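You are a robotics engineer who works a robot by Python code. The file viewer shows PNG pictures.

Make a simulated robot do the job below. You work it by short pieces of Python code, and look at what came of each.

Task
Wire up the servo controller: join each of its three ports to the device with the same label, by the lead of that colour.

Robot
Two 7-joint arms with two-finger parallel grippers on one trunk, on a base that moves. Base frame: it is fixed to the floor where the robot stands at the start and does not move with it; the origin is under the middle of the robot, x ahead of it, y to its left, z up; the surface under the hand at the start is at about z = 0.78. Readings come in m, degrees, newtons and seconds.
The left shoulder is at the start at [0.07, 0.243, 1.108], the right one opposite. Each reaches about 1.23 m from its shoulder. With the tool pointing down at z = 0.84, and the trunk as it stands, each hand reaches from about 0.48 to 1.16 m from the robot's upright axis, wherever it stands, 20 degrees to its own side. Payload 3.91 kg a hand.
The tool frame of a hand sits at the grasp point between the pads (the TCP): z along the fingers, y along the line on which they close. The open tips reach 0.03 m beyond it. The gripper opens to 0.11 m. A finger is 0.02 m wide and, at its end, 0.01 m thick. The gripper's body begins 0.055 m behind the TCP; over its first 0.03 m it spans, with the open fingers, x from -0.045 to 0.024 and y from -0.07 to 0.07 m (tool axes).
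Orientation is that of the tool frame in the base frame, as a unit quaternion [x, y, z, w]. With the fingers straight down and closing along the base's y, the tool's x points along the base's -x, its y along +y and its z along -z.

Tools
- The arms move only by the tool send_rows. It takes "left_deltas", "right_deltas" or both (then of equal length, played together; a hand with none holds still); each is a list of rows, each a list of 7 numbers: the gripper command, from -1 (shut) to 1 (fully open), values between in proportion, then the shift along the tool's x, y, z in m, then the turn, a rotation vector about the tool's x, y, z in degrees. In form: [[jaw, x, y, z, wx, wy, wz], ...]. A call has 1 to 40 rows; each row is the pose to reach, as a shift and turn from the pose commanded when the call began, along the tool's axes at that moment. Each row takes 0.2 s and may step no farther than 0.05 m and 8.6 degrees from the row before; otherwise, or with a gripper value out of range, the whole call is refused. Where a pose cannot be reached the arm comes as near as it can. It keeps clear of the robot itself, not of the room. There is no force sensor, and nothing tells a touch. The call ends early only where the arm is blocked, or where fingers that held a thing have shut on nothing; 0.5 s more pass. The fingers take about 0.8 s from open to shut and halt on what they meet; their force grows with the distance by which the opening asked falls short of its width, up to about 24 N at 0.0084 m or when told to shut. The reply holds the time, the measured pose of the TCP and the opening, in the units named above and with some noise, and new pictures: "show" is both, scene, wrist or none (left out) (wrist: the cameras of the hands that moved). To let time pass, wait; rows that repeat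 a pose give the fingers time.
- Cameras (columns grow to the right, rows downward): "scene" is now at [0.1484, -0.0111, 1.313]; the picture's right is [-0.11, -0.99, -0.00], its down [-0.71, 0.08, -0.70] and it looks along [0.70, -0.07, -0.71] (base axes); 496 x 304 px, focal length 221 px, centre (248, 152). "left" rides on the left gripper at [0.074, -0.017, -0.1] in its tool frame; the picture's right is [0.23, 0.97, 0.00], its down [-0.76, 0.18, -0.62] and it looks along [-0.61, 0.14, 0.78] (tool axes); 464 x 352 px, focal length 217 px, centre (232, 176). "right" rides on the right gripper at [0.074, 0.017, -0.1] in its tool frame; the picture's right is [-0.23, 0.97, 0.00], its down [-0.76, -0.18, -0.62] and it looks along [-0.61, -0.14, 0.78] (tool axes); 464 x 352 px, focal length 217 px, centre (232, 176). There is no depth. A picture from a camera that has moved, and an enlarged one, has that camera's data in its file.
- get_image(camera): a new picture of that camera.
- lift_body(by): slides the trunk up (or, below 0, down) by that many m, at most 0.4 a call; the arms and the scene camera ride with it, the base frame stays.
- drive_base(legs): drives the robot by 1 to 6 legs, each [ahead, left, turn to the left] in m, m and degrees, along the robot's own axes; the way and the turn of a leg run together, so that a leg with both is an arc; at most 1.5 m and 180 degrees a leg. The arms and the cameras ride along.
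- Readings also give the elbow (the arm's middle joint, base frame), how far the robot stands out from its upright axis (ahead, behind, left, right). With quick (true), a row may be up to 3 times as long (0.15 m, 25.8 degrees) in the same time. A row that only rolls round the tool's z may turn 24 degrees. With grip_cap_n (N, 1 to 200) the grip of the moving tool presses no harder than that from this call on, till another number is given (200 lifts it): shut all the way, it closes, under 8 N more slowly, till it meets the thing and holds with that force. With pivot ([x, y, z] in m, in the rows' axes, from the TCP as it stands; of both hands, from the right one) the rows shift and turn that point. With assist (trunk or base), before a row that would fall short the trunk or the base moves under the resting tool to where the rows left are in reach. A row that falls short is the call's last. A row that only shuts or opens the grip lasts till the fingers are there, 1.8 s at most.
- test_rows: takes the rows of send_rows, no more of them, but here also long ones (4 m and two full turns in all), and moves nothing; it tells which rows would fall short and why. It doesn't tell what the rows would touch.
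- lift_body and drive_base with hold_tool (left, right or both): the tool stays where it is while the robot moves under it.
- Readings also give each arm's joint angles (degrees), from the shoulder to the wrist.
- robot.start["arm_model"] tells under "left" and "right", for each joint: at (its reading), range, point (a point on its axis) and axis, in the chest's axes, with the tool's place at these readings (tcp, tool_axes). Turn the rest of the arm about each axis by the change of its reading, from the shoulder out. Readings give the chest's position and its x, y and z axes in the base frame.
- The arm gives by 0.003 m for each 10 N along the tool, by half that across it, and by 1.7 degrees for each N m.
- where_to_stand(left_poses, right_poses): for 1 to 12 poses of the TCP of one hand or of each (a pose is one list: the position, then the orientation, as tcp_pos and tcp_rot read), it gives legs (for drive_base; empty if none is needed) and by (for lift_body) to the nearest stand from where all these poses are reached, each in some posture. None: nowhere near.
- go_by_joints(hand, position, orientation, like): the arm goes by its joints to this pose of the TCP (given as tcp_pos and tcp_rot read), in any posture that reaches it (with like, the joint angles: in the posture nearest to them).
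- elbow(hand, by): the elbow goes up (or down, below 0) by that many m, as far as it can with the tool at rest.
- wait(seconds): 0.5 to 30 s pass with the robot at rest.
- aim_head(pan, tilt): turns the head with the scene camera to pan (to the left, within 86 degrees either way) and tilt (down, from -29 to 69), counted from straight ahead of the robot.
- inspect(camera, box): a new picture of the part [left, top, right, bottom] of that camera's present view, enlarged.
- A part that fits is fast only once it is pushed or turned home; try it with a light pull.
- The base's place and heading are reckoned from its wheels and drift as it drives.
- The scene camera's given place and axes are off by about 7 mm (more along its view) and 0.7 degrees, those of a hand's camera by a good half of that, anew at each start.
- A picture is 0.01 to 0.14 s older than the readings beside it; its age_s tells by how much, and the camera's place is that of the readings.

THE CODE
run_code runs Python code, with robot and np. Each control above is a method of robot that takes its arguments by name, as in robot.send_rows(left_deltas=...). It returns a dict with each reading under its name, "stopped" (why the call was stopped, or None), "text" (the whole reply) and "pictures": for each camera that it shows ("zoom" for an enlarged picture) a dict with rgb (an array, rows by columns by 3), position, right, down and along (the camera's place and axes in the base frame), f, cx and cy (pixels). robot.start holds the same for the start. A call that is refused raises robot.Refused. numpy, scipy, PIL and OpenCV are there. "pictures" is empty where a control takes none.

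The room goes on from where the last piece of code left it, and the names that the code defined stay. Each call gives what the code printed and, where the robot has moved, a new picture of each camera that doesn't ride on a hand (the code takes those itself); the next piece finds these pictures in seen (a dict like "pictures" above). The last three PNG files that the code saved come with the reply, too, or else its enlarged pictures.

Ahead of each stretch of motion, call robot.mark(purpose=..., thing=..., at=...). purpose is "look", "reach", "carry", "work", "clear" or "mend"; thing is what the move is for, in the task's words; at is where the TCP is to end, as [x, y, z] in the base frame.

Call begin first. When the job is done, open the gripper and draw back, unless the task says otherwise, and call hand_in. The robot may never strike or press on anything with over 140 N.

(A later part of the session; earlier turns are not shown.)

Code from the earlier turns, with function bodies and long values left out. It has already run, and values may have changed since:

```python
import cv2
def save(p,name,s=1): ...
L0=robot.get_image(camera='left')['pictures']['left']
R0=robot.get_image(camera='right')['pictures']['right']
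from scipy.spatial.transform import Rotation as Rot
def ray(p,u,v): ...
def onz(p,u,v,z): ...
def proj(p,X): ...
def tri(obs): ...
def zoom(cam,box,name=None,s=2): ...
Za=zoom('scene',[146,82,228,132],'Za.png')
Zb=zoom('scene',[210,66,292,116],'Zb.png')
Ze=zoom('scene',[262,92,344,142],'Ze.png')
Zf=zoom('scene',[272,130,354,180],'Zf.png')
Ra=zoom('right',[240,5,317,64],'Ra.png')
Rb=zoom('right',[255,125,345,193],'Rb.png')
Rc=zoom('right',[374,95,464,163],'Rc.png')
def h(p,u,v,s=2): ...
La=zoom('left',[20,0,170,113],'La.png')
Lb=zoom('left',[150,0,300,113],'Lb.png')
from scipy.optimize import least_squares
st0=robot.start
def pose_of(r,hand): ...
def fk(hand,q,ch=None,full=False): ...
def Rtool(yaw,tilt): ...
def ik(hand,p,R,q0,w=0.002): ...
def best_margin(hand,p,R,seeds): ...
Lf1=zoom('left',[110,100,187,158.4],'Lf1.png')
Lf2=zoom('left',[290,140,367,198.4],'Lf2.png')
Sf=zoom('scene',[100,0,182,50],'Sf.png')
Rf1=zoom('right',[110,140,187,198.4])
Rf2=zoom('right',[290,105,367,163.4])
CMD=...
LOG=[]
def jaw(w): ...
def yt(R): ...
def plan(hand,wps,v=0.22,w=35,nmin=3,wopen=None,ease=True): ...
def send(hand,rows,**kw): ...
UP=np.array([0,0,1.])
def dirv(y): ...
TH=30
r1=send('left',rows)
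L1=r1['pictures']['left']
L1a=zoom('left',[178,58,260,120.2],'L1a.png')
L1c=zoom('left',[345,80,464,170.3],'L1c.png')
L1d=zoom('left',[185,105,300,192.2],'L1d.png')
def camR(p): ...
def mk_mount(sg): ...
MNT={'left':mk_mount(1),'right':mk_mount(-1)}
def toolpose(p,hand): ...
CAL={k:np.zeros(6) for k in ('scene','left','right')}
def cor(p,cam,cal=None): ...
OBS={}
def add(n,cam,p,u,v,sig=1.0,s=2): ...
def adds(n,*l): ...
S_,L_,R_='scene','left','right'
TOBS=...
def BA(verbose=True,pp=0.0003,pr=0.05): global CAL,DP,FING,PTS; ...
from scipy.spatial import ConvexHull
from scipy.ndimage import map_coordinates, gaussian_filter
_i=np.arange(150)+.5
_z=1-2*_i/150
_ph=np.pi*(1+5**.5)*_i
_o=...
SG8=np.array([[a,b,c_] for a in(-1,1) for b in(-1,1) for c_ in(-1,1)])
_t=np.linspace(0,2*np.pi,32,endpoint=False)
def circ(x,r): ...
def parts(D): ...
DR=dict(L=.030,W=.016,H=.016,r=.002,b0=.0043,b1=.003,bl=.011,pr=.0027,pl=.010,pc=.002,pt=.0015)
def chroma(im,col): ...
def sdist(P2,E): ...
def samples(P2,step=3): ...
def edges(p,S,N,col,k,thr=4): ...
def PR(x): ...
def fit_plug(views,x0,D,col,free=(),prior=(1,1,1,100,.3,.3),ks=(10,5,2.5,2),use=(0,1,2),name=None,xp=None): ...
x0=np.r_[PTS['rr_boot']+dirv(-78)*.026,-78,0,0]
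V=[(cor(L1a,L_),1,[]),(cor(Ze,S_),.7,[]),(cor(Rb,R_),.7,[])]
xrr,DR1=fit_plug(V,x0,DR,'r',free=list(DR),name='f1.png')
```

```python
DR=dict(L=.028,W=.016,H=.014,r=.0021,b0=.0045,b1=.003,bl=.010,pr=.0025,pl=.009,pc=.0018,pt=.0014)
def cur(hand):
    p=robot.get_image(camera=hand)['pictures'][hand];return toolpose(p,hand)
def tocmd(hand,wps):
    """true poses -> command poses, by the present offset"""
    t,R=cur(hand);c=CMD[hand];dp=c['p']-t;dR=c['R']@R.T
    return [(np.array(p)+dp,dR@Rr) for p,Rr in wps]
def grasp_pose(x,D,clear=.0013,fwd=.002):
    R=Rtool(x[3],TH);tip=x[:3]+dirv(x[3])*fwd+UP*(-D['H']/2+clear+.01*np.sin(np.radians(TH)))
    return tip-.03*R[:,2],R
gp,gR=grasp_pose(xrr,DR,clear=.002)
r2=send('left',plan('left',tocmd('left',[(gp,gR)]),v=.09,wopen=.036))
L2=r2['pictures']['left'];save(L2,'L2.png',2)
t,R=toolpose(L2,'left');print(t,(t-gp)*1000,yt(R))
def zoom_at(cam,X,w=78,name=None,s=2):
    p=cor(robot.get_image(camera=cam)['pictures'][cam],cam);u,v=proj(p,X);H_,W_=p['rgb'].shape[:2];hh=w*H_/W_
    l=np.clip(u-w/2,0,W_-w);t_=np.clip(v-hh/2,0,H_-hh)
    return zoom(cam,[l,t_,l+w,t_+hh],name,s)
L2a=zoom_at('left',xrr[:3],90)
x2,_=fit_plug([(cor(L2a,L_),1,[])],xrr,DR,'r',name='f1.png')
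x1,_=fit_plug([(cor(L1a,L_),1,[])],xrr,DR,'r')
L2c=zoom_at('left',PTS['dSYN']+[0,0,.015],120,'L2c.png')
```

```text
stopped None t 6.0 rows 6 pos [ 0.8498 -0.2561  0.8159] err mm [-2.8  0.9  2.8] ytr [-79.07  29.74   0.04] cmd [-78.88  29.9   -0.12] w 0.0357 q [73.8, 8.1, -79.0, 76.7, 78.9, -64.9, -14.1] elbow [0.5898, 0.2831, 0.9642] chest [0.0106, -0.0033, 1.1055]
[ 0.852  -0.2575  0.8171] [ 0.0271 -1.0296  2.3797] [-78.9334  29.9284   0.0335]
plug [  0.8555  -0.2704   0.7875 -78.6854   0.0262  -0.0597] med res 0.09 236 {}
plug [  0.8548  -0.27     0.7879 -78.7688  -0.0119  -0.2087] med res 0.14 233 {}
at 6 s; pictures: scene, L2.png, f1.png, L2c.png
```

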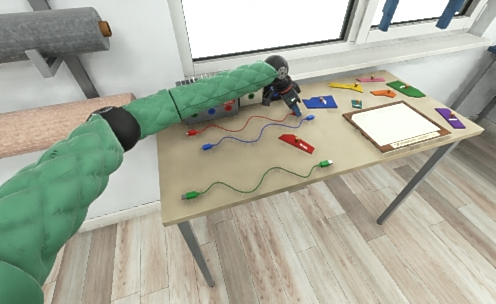

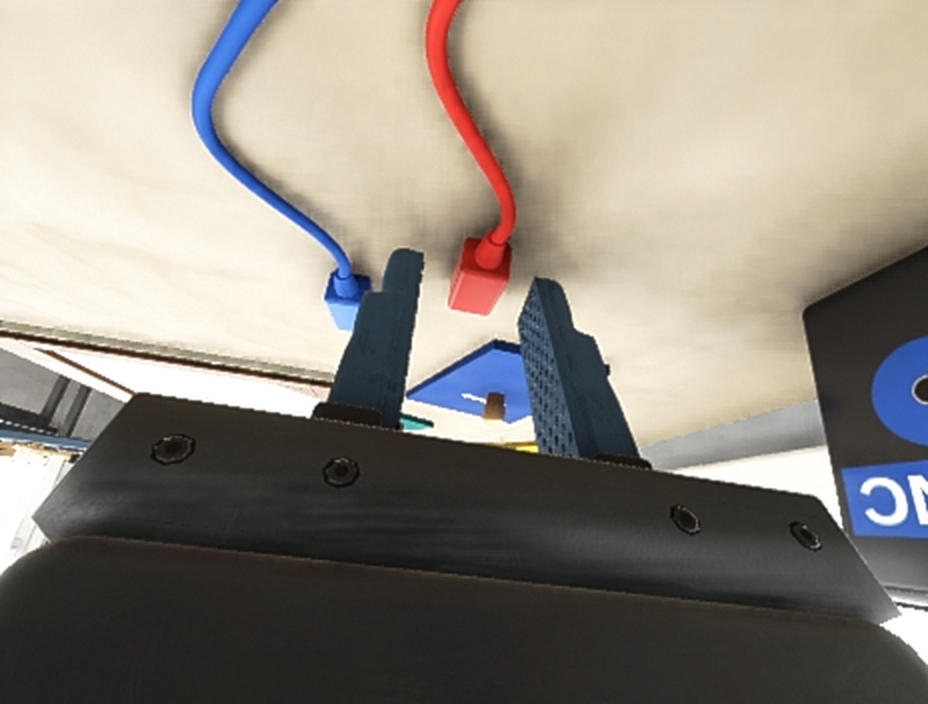

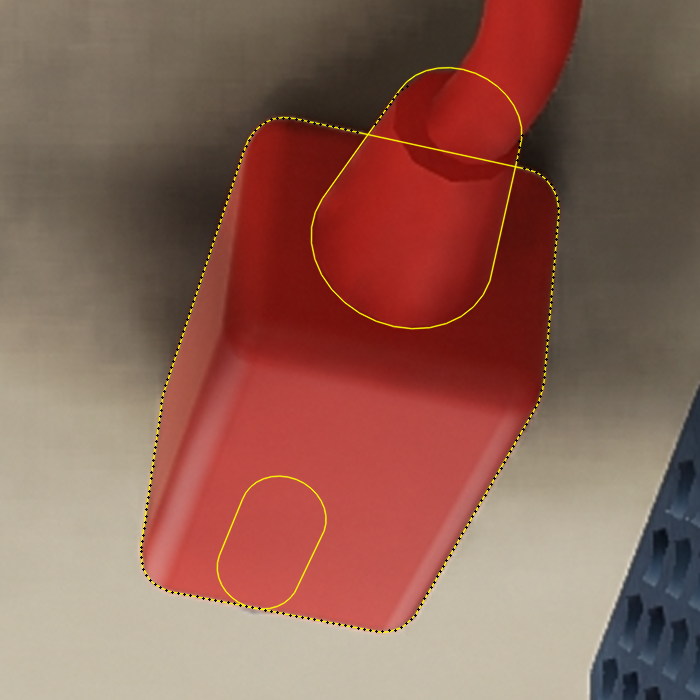

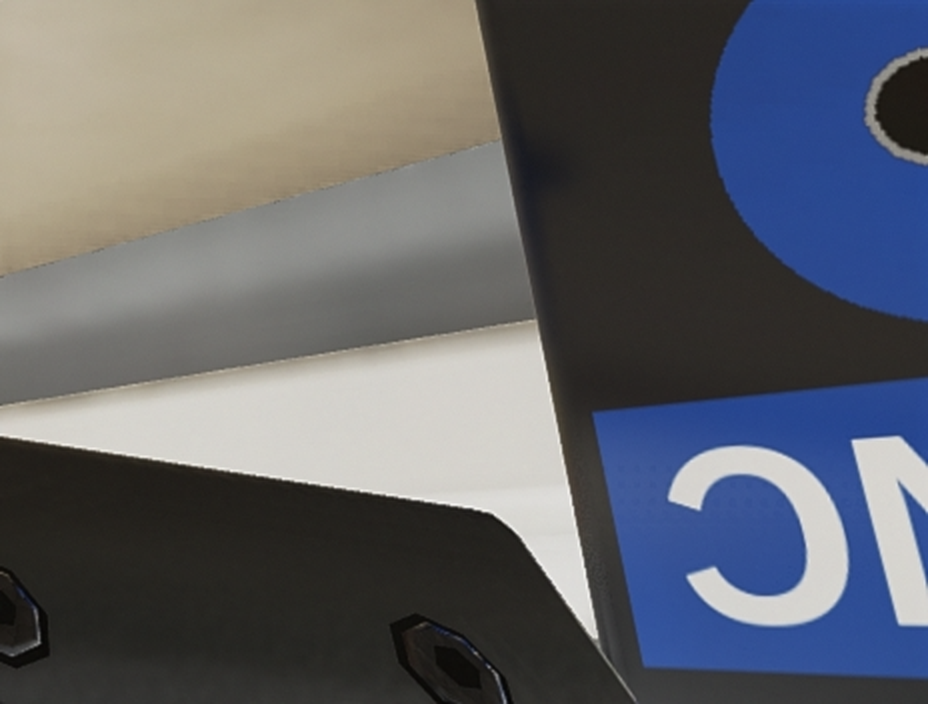

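```python
add('dSYN_BR',L_,L2c,593,412);add('dSYN_TR',L_,L2c,644,667)
def addfit(n,cam,p,X,sig=.5):
    u,v=proj(cor(p,cam),X);add(n,cam,p,u,v,sig,1)
addfit('rr_c',L_,L1a,x1[:3]);addfit('rr_c',L_,L2a,x2[:3])
BA()
x2,_=fit_plug([(cor(L2a,L_),1,[])],x2,DR,'r')
gp,gR=grasp_pose(x2,DR,clear=.0013)
rows=plan('left',tocmd('left',[(gp,gR)]),v=.05,nmin=2,wopen=.03)
rows+=[[-1]+rows[-1][1:]]
r3=send('left',rows)
L3=r3['pictures']['left']
t,R=toolpose(L3,'left');print(t,(t-gp)*1000,yt(R))
L3a=zoom_at('left',x2[:3],90,'L3a.png')
```

```text
scene [-2.5878  2.2534  4.8452] [-0.1442 -0.5676 -0.1815]
left [-3.4258 -1.3155  1.0627] [-0.3247  0.0935 -0.1471]
right [-1.5761  0.3246 -5.8365] [-0.0308  0.0011  0.2856]
finger [0.0098 0.0007 0.0303] [[-0.2, -0.3], [0.2, 0.0], [-0.1, -0.1], [-0.2, 0.1], [-0.1, 1.1], [0.7, -0.2], [-0.3, -0.4], [-0.1, 0.1], [0.1, -0.0], [-0.2, 0.0]] cost 10.372754194588179
[ 0.1484 -0.0111  1.313 ] [ 0.01 -0.    0.01] [ 0. -0.  0.]
[ 0.5221 -0.3607  1.2959] [-0.02  0.   -0.06] [-0.    0.    0.01]
[ 0.8039 -0.1154  0.9461] [ 0.2  -0.08  0.19] [-0.    0.01  0.  ]
[0.8106 0.1922 1.2332] [-0.01  0.    0.  ] [-0. -0. -0.]
[ 0.8133 -0.1489  0.8668] [-0.16  0.04 -0.2 ] [-0.01 -0.   -0.01]
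dSYN [ 0.9555 -0.2044  0.8203] [[0.2, 0.7], [0.2, 0.2], [0.0, 0.1]]
dSYN_TL [ 0.9485 -0.1775  0.8563] [[0.0, -0.2], [-0.0, -0.1]]
dSYN_BL [ 0.9488 -0.1776  0.8382] [[0.2, -0.4], [-0.0, -0.1]]
dSYN_TR [ 0.9617 -0.2308  0.8555] [[0.2, 0.2], [0.2, 0.6], [-0.4, -0.1], [0.2, -0.0]]
dSYN_BR [ 0.962  -0.2309  0.8373] [[-0.1, -0.1], [-0.4, 0.3], [-0.3, -0.3], [0.2, 0.1]]
back1 [ 0.8883 -0.3257  0.7858] [[0.5, 0.1], [0.3, 0.2], [0.0, -0.1]]
back1b [ 0.8884 -0.3257  0.7804] [[-1.0, -0.4], [-0.7, -0.0], [-0.2, -0.0]]
back2 [ 0.9517 -0.3194  0.7857] [[-0.4, -0.2], [-0.2, 0.1], [-0.1, -0.1]]
back3 [ 0.878  -0.4501  0.7855] [[-0.1, 0.5], [0.1, 0.3]]
back4 [ 0.9687 -0.4588  0.7848] [[0.0, -0.1], [-0.0, -0.0]]
rr_boot [ 0.8506 -0.2471  0.7872] [[0.3, 0.0], [0.2, -0.9], [0.2, 0.2]]
br_boot [ 0.8122 -0.2938  0.7871] [[0.2, -0.3], [0.1, -0.5], [0.1, 0.0]]
cPED [ 0.869  -0.0035  0.8201] [[0.0, 0.1], [0.0, 0.0]]
cSYN [0.8542 0.0598 0.8203] [[-0.3, -0.1], [0.0, 0.0], [0.3, 0.1]]
gr_boot [ 0.5796 -0.2673  0.7854] [[-0.4, -0.3], [-0.3, -0.2]]
collar [ 0.6334 -0.2652  0.7834] [[0.5, 0.4], [0.3, 0.2]]
dPED [0.8543 0.2289 0.8222] [[-0.0, 0.0], [-0.0, 0.0]]
dPED_TL [0.849  0.2553 0.8567] [[-0.0, 0.0], [-0.0, -0.0]]
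dPED_TR [0.8612 0.2024 0.8564] [[-0.0, 0.0], [-0.0, 0.0]]
rr_c [ 0.8552 -0.2702  0.7876] [[0.2, 0.0], [-0.1, -0.0]]
plug [  0.8555  -0.2706   0.7872 -78.5953   0.0353  -0.069 ] med res 0.09 236 {}
stopped None t 6.9 rows 3 pos [ 0.8506 -0.2573  0.8114] err mm [-3.   0.   2.8] ytr [-78.53  30.21  -0.16] cmd [-78.54  29.97  -0.15] w 0.0147 q [73.4, 8.1, -79.0, 76.6, 78.7, -64.5, -13.7] elbow [0.5896, 0.2848, 0.9576] chest [0.0105, -0.0033, 1.1055]
[ 0.85   -0.2591  0.8119] [-2.9533 -1.218  -0.5984] [-78.5143  30.2476  -0.3624]
at 7 s; pictures: scene, L3a.png
```

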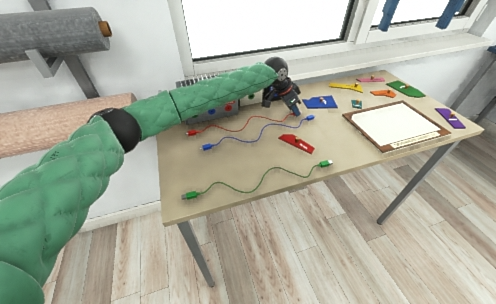

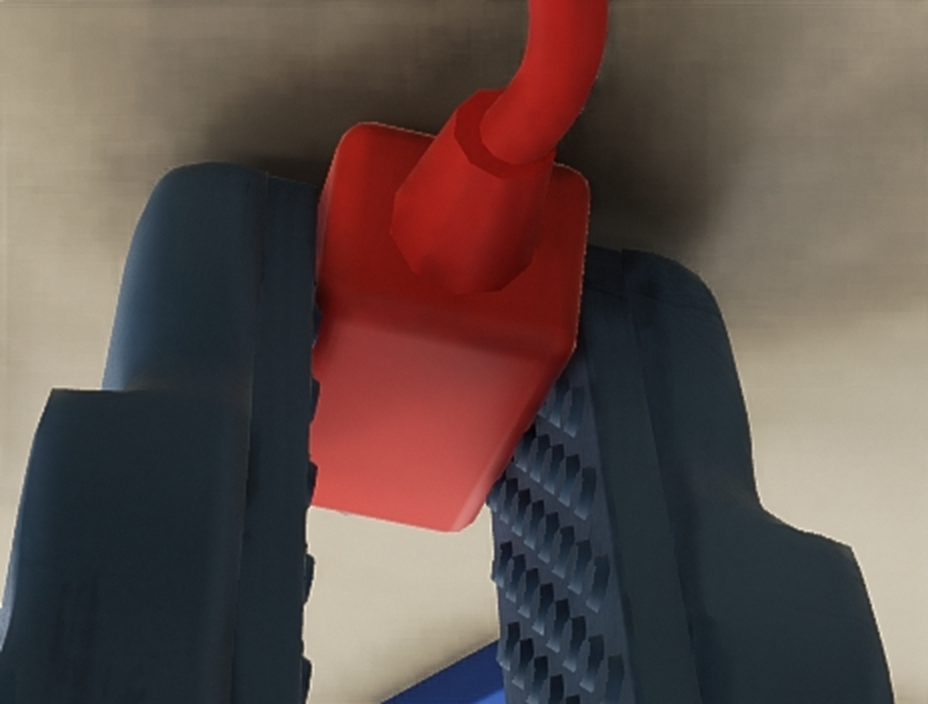

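```python
def finger_ex(p,hand,w):
    """outline of the finger that hides the plug's side"""
    t,R=toolpose(p,hand);sg=-1 if hand=='left' else 1
    P=np.array([[x,sg*y,z] for x in(-.01,.01) for y in (w/2-.0002,w/2+.012) for z in (.022,-.03)])
    return proj(cor(p,hand),P@R.T+t)
def inhand(hand,D,col,x0,name='f1.png',p=None,prior=(1,1,1,1,3,1),w=None):
    p=p or zoom_at(hand,x0[:3],90)
    t,R=toolpose(p,hand)
    x,_=fit_plug([(cor(p,hand),1,[finger_ex(p,hand,w or D['W']-.0013)])],x0,D,col,prior=prior,name=name,use=(0,1),ks=(12,8,5,2.5,2))
    rel=(R.T@(x[:3]-t),R.T@PR(x));print(' in tool',rel[0]*1000,'rel ypr',Rot.from_matrix(Rtool(0,TH)@rel[1]).as_euler('ZYX',degrees=True).round(2),'tip',(rel[0]+rel[1][:,0]*(D['L']/2+D['pl']))*1000)
    return x,rel,p
def held_x(hand,rel):
    t,R=cur(hand);return np.r_[t+R@rel[0],Rot.from_matrix(R@rel[1]).as_euler('ZYX',degrees=True)]
t,R=cur('left');q=R.T@(x2[:3]-t);q[1]=0
x3,rel,_=inhand('left',DR,'r',held_x('left',(q,R.T@PR(x2))),p=L3a)
L3c=zoom_at('left',PTS['dSYN']+[0,0,.015],120,'L3c.png')
print(proj(cor(L3c,L_),PTS['dSYN_BR'])*2,proj(cor(L3c,L_),PTS['dSYN_TR'])*2)
```

```text
plug [  0.8524  -0.272    0.7868 -78.3596  -0.7781   0.06  ] med res 0.15 168 {}
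 in tool [ 1.2661 -0.0577 28.3198] rel ypr [ 0.15 -0.53  0.42] tip [-18.7583   0.0024  39.6344]
[635.8051 408.1543] [687.3198 672.2967]
at 7 s; pictures: f1.png, L3c.png
```

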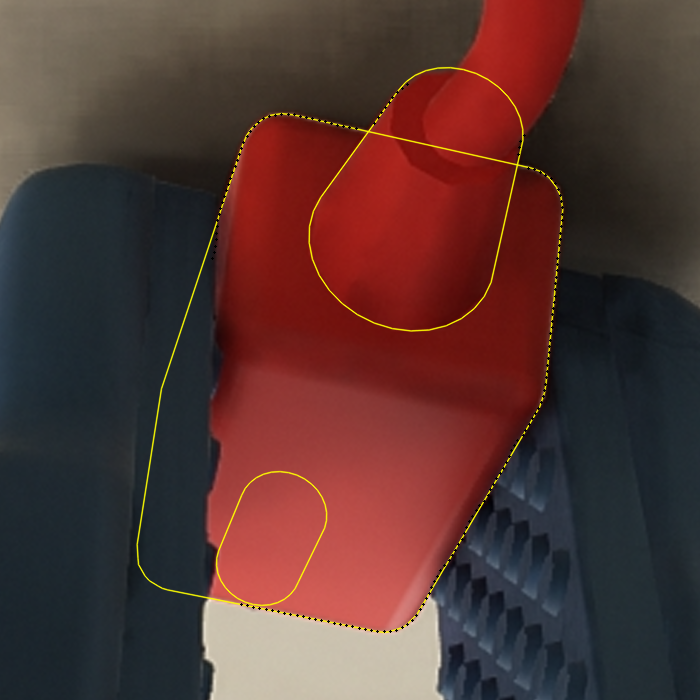

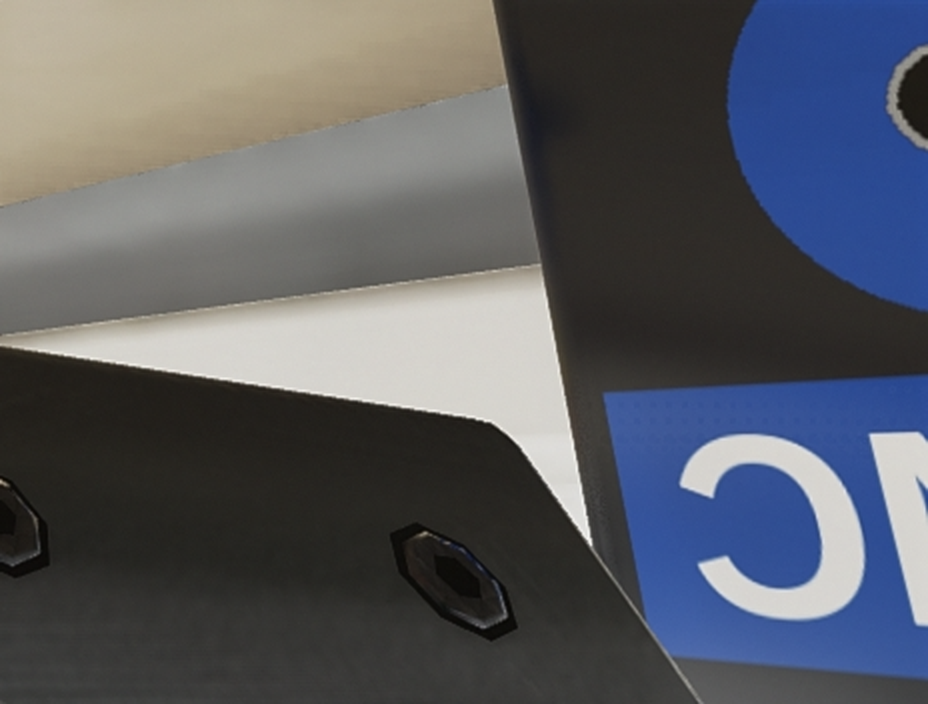

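```python
print(L3['position'],L3a['position'],L3c['position'],L3['along'],L3c['along'])
def withpose(p,hand,t,R):
    tt,M=MNT[hand];q=dict(p);q['position']=t+R@tt;q['right'],q['down'],q['along']=(R@M).T;return q
for p,r,lg,uv in ((L1c,r1,LOG[0],(160,513)),(L2c,r2,LOG[1],(593,412)),(L3c,r3,LOG[2],(604,393))):
    print('cam',proj(cor(p,L_),PTS['dSYN_BR'])*2-uv,'tcp',proj(cor(withpose(p,L_,*pose_of(r,L_)),L_),PTS['dSYN_BR'])*2-uv,'cmd',proj(cor(withpose(p,L_,lg[1]['p'],lg[1]['R']),L_),PTS['dSYN_BR'])*2-uv,'f',p['f'])
print(r3['text'])
save(L3,'L3.png',2)
L3b=robot.get_image(camera='left')['pictures']['left']
print(np.abs(L3b['rgb'].astype(float)-L3['rgb']).mean())
d=np.concatenate([L2['rgb'][120:280,380:],L3['rgb'][120:280,380:],L3b['rgb'][120:280,380:]],1);save(d,'d.png',4)
S3=zoom_at('scene',x3[:3]+[0,0,.03],82,'S3.png')
```

```text
[ 0.8108 -0.1504  0.8611] [ 0.8108 -0.1504  0.8611] [ 0.8108 -0.1504  0.8611] [ 0.3182 -0.8722 -0.3715] [ 0.3182 -0.8722 -0.3715]
cam [ 0.6481 -1.0807] tcp [ 8.0564 19.5517] cmd [4.5736 9.5394] f 845.0
cam [0.4811 1.5653] tcp [ 5.2791 21.8336] cmd [-3.3146 57.5119] f 837.6
cam [31.8051 15.1543] tcp [ 1.7323 15.4395] cmd [-13.8226  48.8127] f 837.6
time: 6.9
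left_tcp_pos: [0.8506, -0.2573, 0.8114]
left_tcp_rot: [0.611, 0.748, -0.166, 0.201]
left_width: 0.0147
left_joint angles: [73.4, 8.1, -79.0, 76.6, 78.7, -64.5, -13.7]
left_elbow: [0.5896, 0.2848, 0.9576]
right_tcp_pos: [0.5971, -0.3777, 1.1944]
right_tcp_rot: [0.0, 1.0, 0.001, -0.001]
right_width: 0.1098
right_joint angles: [-14.3, 125.7, 30.4, 117.8, -54.3, 84.0, -139.9]
right_elbow: [0.1817, -0.6679, 1.4192]
left joints allow a turn about the tool's z of: [150.0, -190.0]
trunk travel left (down, up): [-0.553, 0.387]
robot x, y, heading: [-0.0012, -0.0026, -0.1]
stands out: [0.904, 0.27, 0.365, 0.777]
chest position: [0.0105, -0.0033, 1.1055]
chest axes: [[1.0, 0.0, -0.0089], [0.0, 1.0, 0.0037], [0.0089, -0.0037, 1.0]]
head pan, tilt: [-6.2, 44.9]
0.8378865432340648
at 7 s; pictures: L3.png, d.png, S3.png
```

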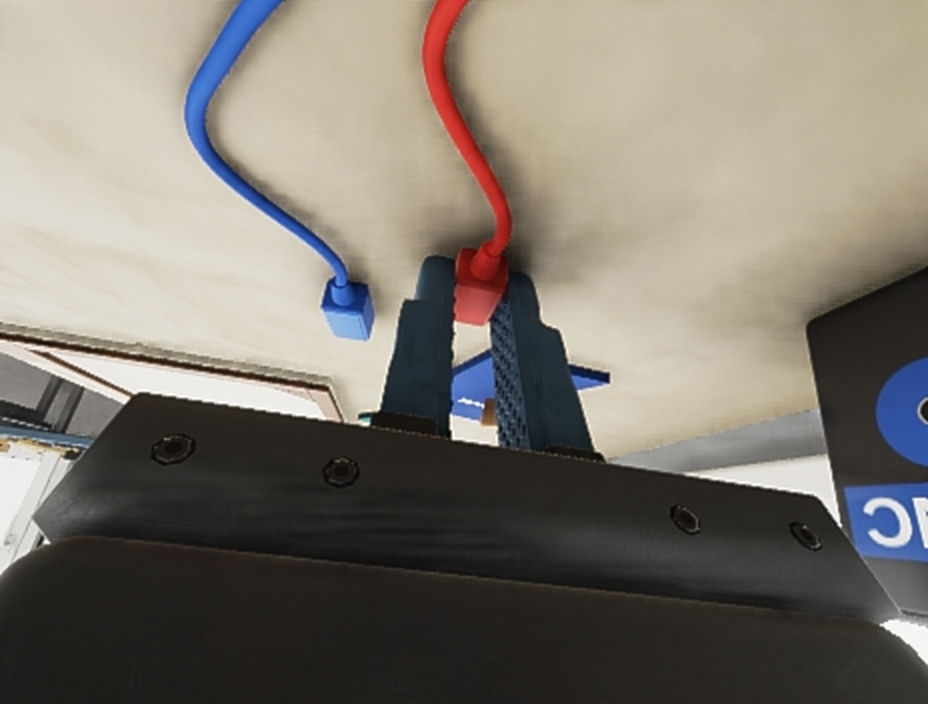

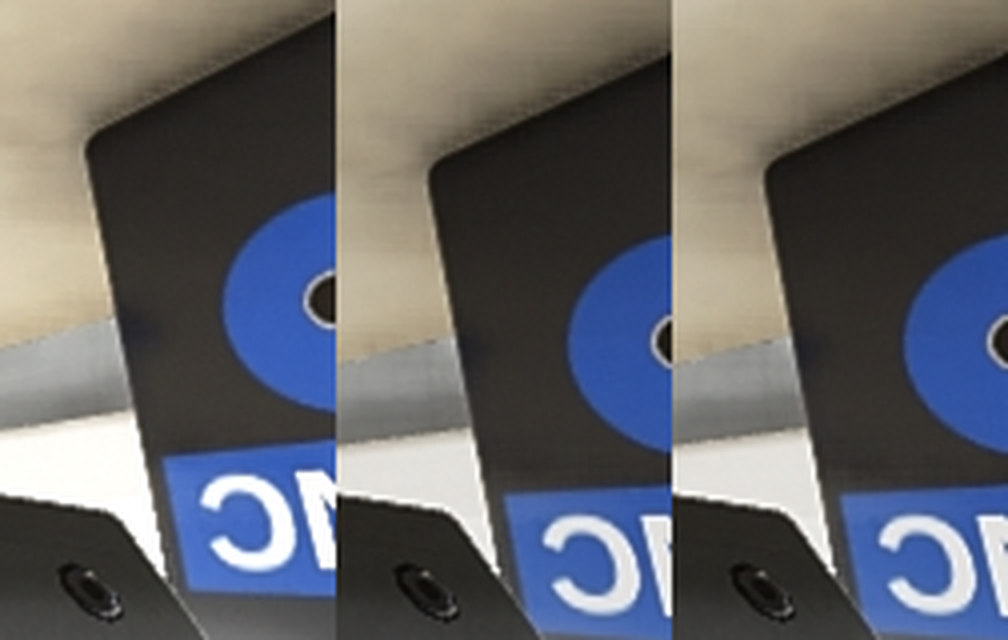

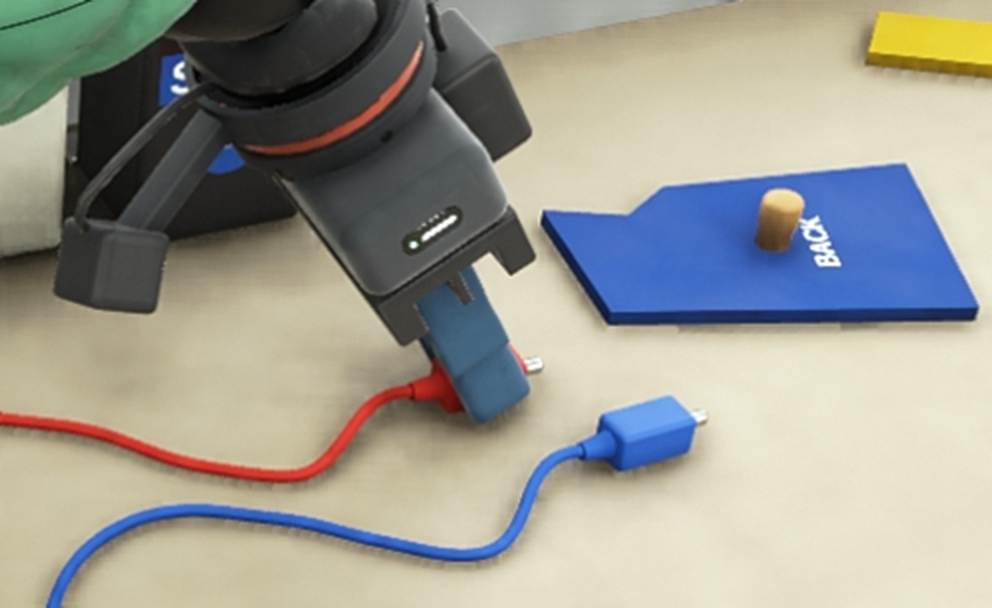

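```python
LAST={'r':r3}
def fixpic(p,hand,r):
    p.update(withpose(p,hand,*pose_of(r,hand)));return p
for p in (L0,La,Lb,Lf1,Lf2): fixpic(p,L_,st0)
for p in (R0,Ra,Rb,Rc,Rf1,Rf2): fixpic(p,R_,st0)
for p in (L1,L1a,L1c,L1d): fixpic(p,L_,r1)
for p in (L2,L2a,L2c): fixpic(p,L_,r2)
for p in (L3,L3a,L3c): fixpic(p,L_,r3)
def img(cam,name=None,s=2):
    p=robot.get_image(camera=cam)['pictures'][cam]
    if cam!='scene': fixpic(p,cam,LAST['r'])
    if name: save(p,name,s)
    return p
def zoom(cam,box,name=None,s=2):
    p=robot.inspect(camera=cam,box=[float(x) for x in box])['pictures']['zoom']
    if cam!='scene': fixpic(p,cam,LAST['r'])
    if name: save(p,name,s)
    return p
def zoom_at(cam,X,w=78,name=None,s=2):
    p=cor(img(cam),cam);u,v=proj(p,X);H_,W_=p['rgb'].shape[:2];hh=w*H_/W_
    l=np.clip(u-w/2,0,W_-w);t_=np.clip(v-hh/2,0,H_-hh)
    return zoom(cam,[l,t_,l+w,t_+hh],name,s)
def cur(hand): return pose_of(LAST['r'],hand)
_send=send
def send(hand,rows,**kw):
    r=_send(hand,rows,**kw);LAST['r']=r;fixpic(r['pictures'][hand],hand,r);return r
add('dSYN_BR',L_,L3c,604,393)
BA(pp=.0003,pr=.1)
x1,_=fit_plug([(cor(L1a,L_),1,[])],x1,DR,'r',ks=(20,10,5,2.5,2));x2,_=fit_plug([(cor(L2a,L_),1,[])],x1,DR,'r',ks=(20,10,5,2.5,2))
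x3,rel,_=inhand('left',DR,'r',held_x('left',rel),p=L3a)
t,R=cur('left');pc=cor(S3,S_)
print(proj(pc,t+R@(rel[0]+rel[1][:,0]*.023))*2)
for u,v,y in [(531,137,-.02),(463,10,-.02),(531,137,-.03),(535,258,-.054),(405,344,-.054),(155,312,-.035),(55,292,-.035)]:
    o,d=ray(pc,u/2,v/2);o=R.T@(o-t);d=R.T@d;P=o+d*(y-o[1])/d[1];print(P,Rtool(0,TH)@(P-rel[0]))
```

```text
scene [-3.9742  3.9037  3.7498] [-0.1749 -0.5872 -0.106 ]
left [-3.5507 -1.6424  1.0395] [-0.4269  0.1363 -0.1513]
right [-1.5904 -1.2286 -7.2462] [0.0651 0.0044 0.2507]
finger [0.0098 0.0008 0.0304] [[-0.2, -0.3], [0.1, 0.0], [-0.1, -0.0], [-0.4, 0.0], [-0.2, 1.1], [0.9, -0.2], [-0.2, -0.4], [0.0, 0.1], [0.2, -0.0], [-0.6, -0.0]] cost 15.587296708613533
[ 0.1484 -0.0111  1.313 ] [0.02 0.   0.01] [-0.01  0.    0.01]
[ 0.5231 -0.3609  1.2947] [-0.02 -0.01 -0.07] [0.01 0.   0.03]
[ 0.801  -0.1143  0.9454] [ 0.31 -0.05  0.33] [-0.02  0.07  0.04]
[0.8111 0.1941 1.2323] [-0.02  0.    0.  ] [-0.   -0.01 -0.01]
[ 0.8112 -0.1487  0.8606] [-0.01 -0.07  0.03] [ 0.02 -0.01 -0.01]
[ 0.8114 -0.1476  0.866 ] [-0.24  0.08 -0.36] [-0.05 -0.   -0.03]
dSYN [ 0.9531 -0.2028  0.8193] [[0.3, 0.7], [0.3, 0.2], [0.0, 0.1]]
dSYN_TL [ 0.9456 -0.1759  0.8557] [[0.0, -0.2], [-0.0, -0.0]]
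dSYN_BL [ 0.946  -0.176   0.8375] [[0.2, -0.4], [-0.0, -0.1]]
dSYN_TR [ 0.9593 -0.2294  0.8545] [[0.4, 0.2], [0.2, 0.7], [-0.5, -0.2], [0.3, 0.0]]
dSYN_BR [ 0.9595 -0.2295  0.8363] [[0.0, -0.1], [-0.4, 0.4], [-0.6, -0.3], [0.4, 0.2], [-0.0, -0.1]]
back1 [ 0.886  -0.324   0.7846] [[0.4, 0.1], [0.3, 0.2], [-0.0, -0.1]]
back1b [ 0.8861 -0.324   0.7792] [[-1.1, -0.4], [-0.7, 0.0], [-0.2, -0.0]]
back2 [ 0.9494 -0.3177  0.7846] [[-0.5, -0.3], [-0.2, 0.4], [-0.3, -0.2]]
back3 [ 0.8759 -0.4486  0.7839] [[-0.1, 0.5], [0.1, 0.3]]
back4 [ 0.9668 -0.4575  0.7832] [[0.0, -0.2], [-0.0, -0.1]]
rr_boot [ 0.8481 -0.2454  0.7862] [[0.3, 0.1], [0.3, -1.1], [0.2, 0.2]]
br_boot [ 0.8098 -0.2921  0.786 ] [[0.2, -0.2], [0.1, -0.8], [0.2, 0.1]]
cPED [ 0.8669 -0.0019  0.8194] [[0.0, 0.1], [0.0, 0.0]]
cSYN [0.8521 0.0614 0.8198] [[-0.3, -0.1], [-0.0, -0.0], [0.3, 0.1]]
gr_boot [ 0.5775 -0.2656  0.7841] [[-0.4, -0.3], [-0.3, -0.2]]
collar [ 0.6314 -0.2635  0.7821] [[0.5, 0.4], [0.3, 0.2]]
dPED [0.8554 0.2315 0.8197] [[-0.0, 0.0], [-0.1, -0.0]]
dPED_TL [0.85   0.2579 0.8545] [[-0.0, 0.0], [-0.0, -0.0]]
dPED_TR [0.8623 0.2049 0.8541] [[-0.1, 0.0], [-0.1, 0.0]]
rr_c [ 0.8527 -0.2683  0.7867] [[0.3, 0.0], [-0.2, -0.0]]
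plug [  0.8521  -0.2687   0.7864 -78.6582  -0.0176  -0.2087] med res 0.14 233 {}
plug [  0.8533  -0.2692   0.7858 -78.7227   0.0022  -0.1937] med res 0.1 236 {}
plug [  0.8531  -0.2702   0.7862 -78.3155  -0.836    0.3219] med res 0.13 168 {}
 in tool [ 1.3045 -0.0822 28.375 ] rel ypr [ 0.21 -0.63  0.48] tip [-18.7387   0.0026  39.656 ]
[543.2746 361.4785]
[-0.0413 -0.02   -0.0633] [-0.0089 -0.0199  0.1007]
[-0.039  -0.02   -0.1173] [-0.0379 -0.0199  0.1463]
[-0.0393 -0.03   -0.0722] [-0.0151 -0.0299  0.1075]
[-0.0213 -0.054  -0.0539] [-0.0216 -0.0539  0.0825]
[ 0.0228 -0.054  -0.0543] [-0.0599 -0.0539  0.0609]
[ 0.0781 -0.035  -0.1027] [-0.1321 -0.0349  0.0751]
[ 0.0985 -0.035  -0.1299] [-0.1633 -0.0349  0.0885]
at 7 s; pictures: f1.png
```

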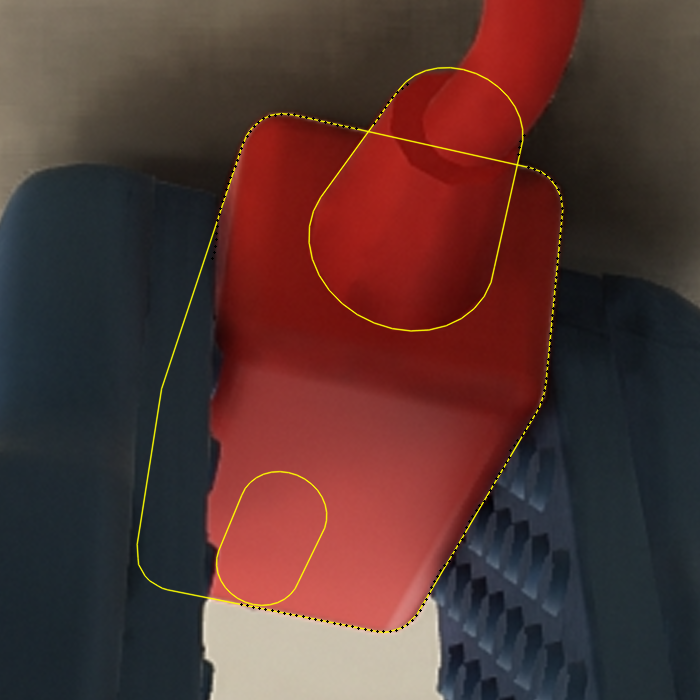

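```python
YAW=13.1
def plug_target(port,gap,rel,D,yaw=None,pitch=0,roll=0):
    """tool pose with the pin tip `gap` in front of the port"""
    yaw=YAW if yaw is None else yaw
    Rp=PR([0,0,0,yaw,pitch,roll]);R=Rp@rel[1].T
    return np.array(port)-dirv(yaw)*gap-Rp[:,0]*(D['L']/2+D['pl'])-R@rel[0],R
def at_plug(cen,yaw,rel):
    R=Rtool(yaw,TH);return np.array(cen)-R@rel[0],R
def NL(n,l,z): return dirv(YAW)*n+dirv(YAW+90)*l+UP*z
def nl(X): return np.array([X[:3]@dirv(YAW),X[:3]@dirv(YAW+90),X[2]])
print(nl(x3),nl(PTS['cPED']))
tg=plug_target(PTS['cPED'],.03,rel,DR)
wps=[at_plug(x3[:3]+[-.003,.008,.035],-76,rel),at_plug(NL(.755,-.34,.86),-35,rel),at_plug(NL(.762,-.225,.84),5,rel),tg]
rows=plan('left',tocmd('left',wps),v=.16)
print(robot.test_rows(left_deltas=rows)['text'])
robot.mark(purpose='carry',thing="red lead's plug to the controller's PEDAL port",at=[float(v) for v in plug_target(PTS['cPED'],0,rel,DR)[0]])
r4=send('left',rows)
L4=img('left','L4.png')
x4,rel4,L4a=inhand('left',DR,'r',held_x('left',rel),name=None)
L4b=zoom_at('left',PTS['cPED']+[0,0,.008],110,'L4b.png')
```

```text
[ 0.7696 -0.4565  0.7862] [ 0.8439 -0.1983  0.8194]
every row is in reach
stopped None t 10.6 rows 16 pos [ 0.8016 -0.0156  0.8432] err mm [-4.1  0.9  1.3] ytr [12.9  29.37 -0.17] cmd [12.88 29.38 -0.24] w 0.0148 q [73.0, 25.5, -79.4, 104.6, 46.0, -95.3, 86.6] elbow [0.5535, 0.4427, 0.9671] chest [0.0101, -0.0036, 1.1076]
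plug [ 0.8141 -0.0129  0.8178 12.6963  0.0331  0.251 ] med res 0.16 170 {}
 in tool [ 1.3164 -0.0798 28.4345] rel ypr [-0.2  -0.6   0.43] tip [-18.7211  -0.1601  39.7257]
at 11 s; pictures: scene, L4.png, L4b.png
```

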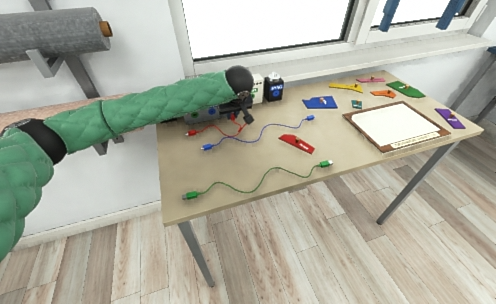

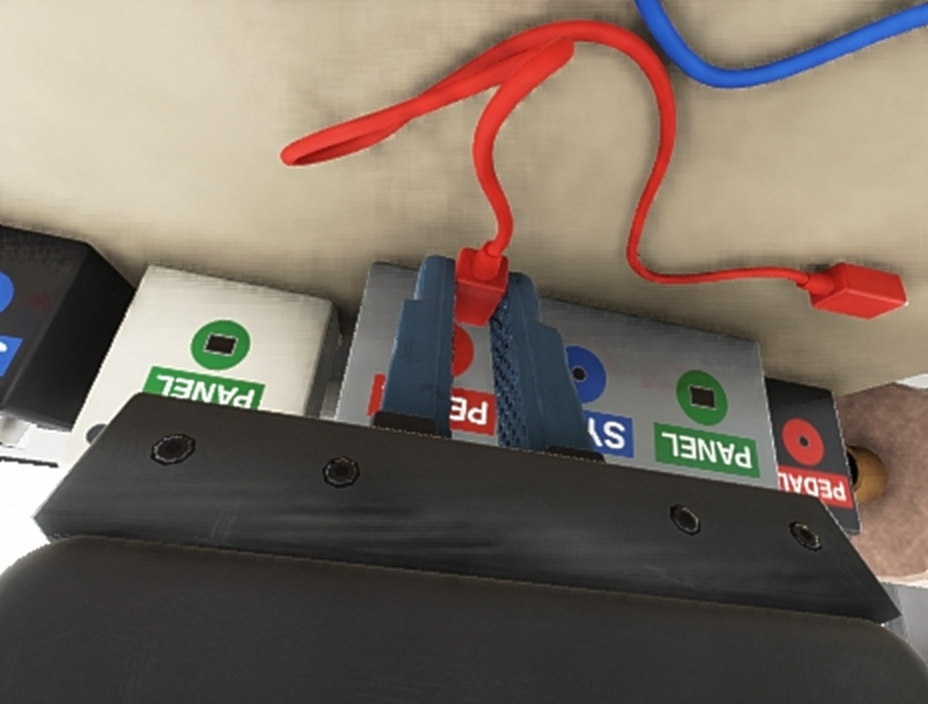

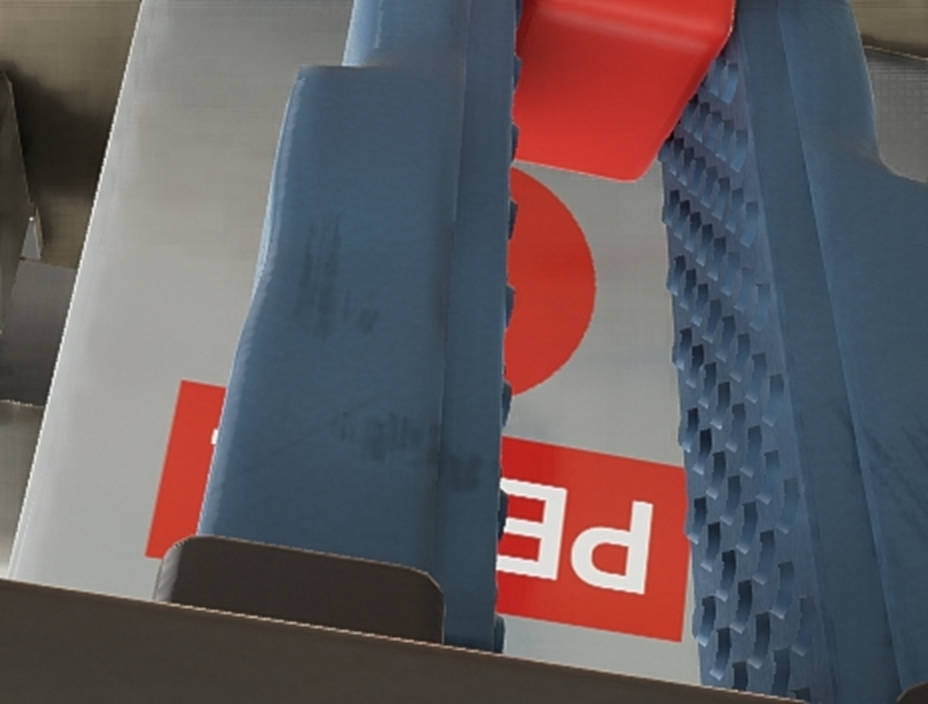

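```python
L4c=zoom('left',[275,160,395,251],'L4c.png')
L4d=zoom('left',[60,140,160,215.9],'L4d.png')
L4e=zoom('left',[360,198,440,258.7],'L4e.png')
```

```text
at 11 s; pictures: L4c.png, L4d.png, L4e.png
```

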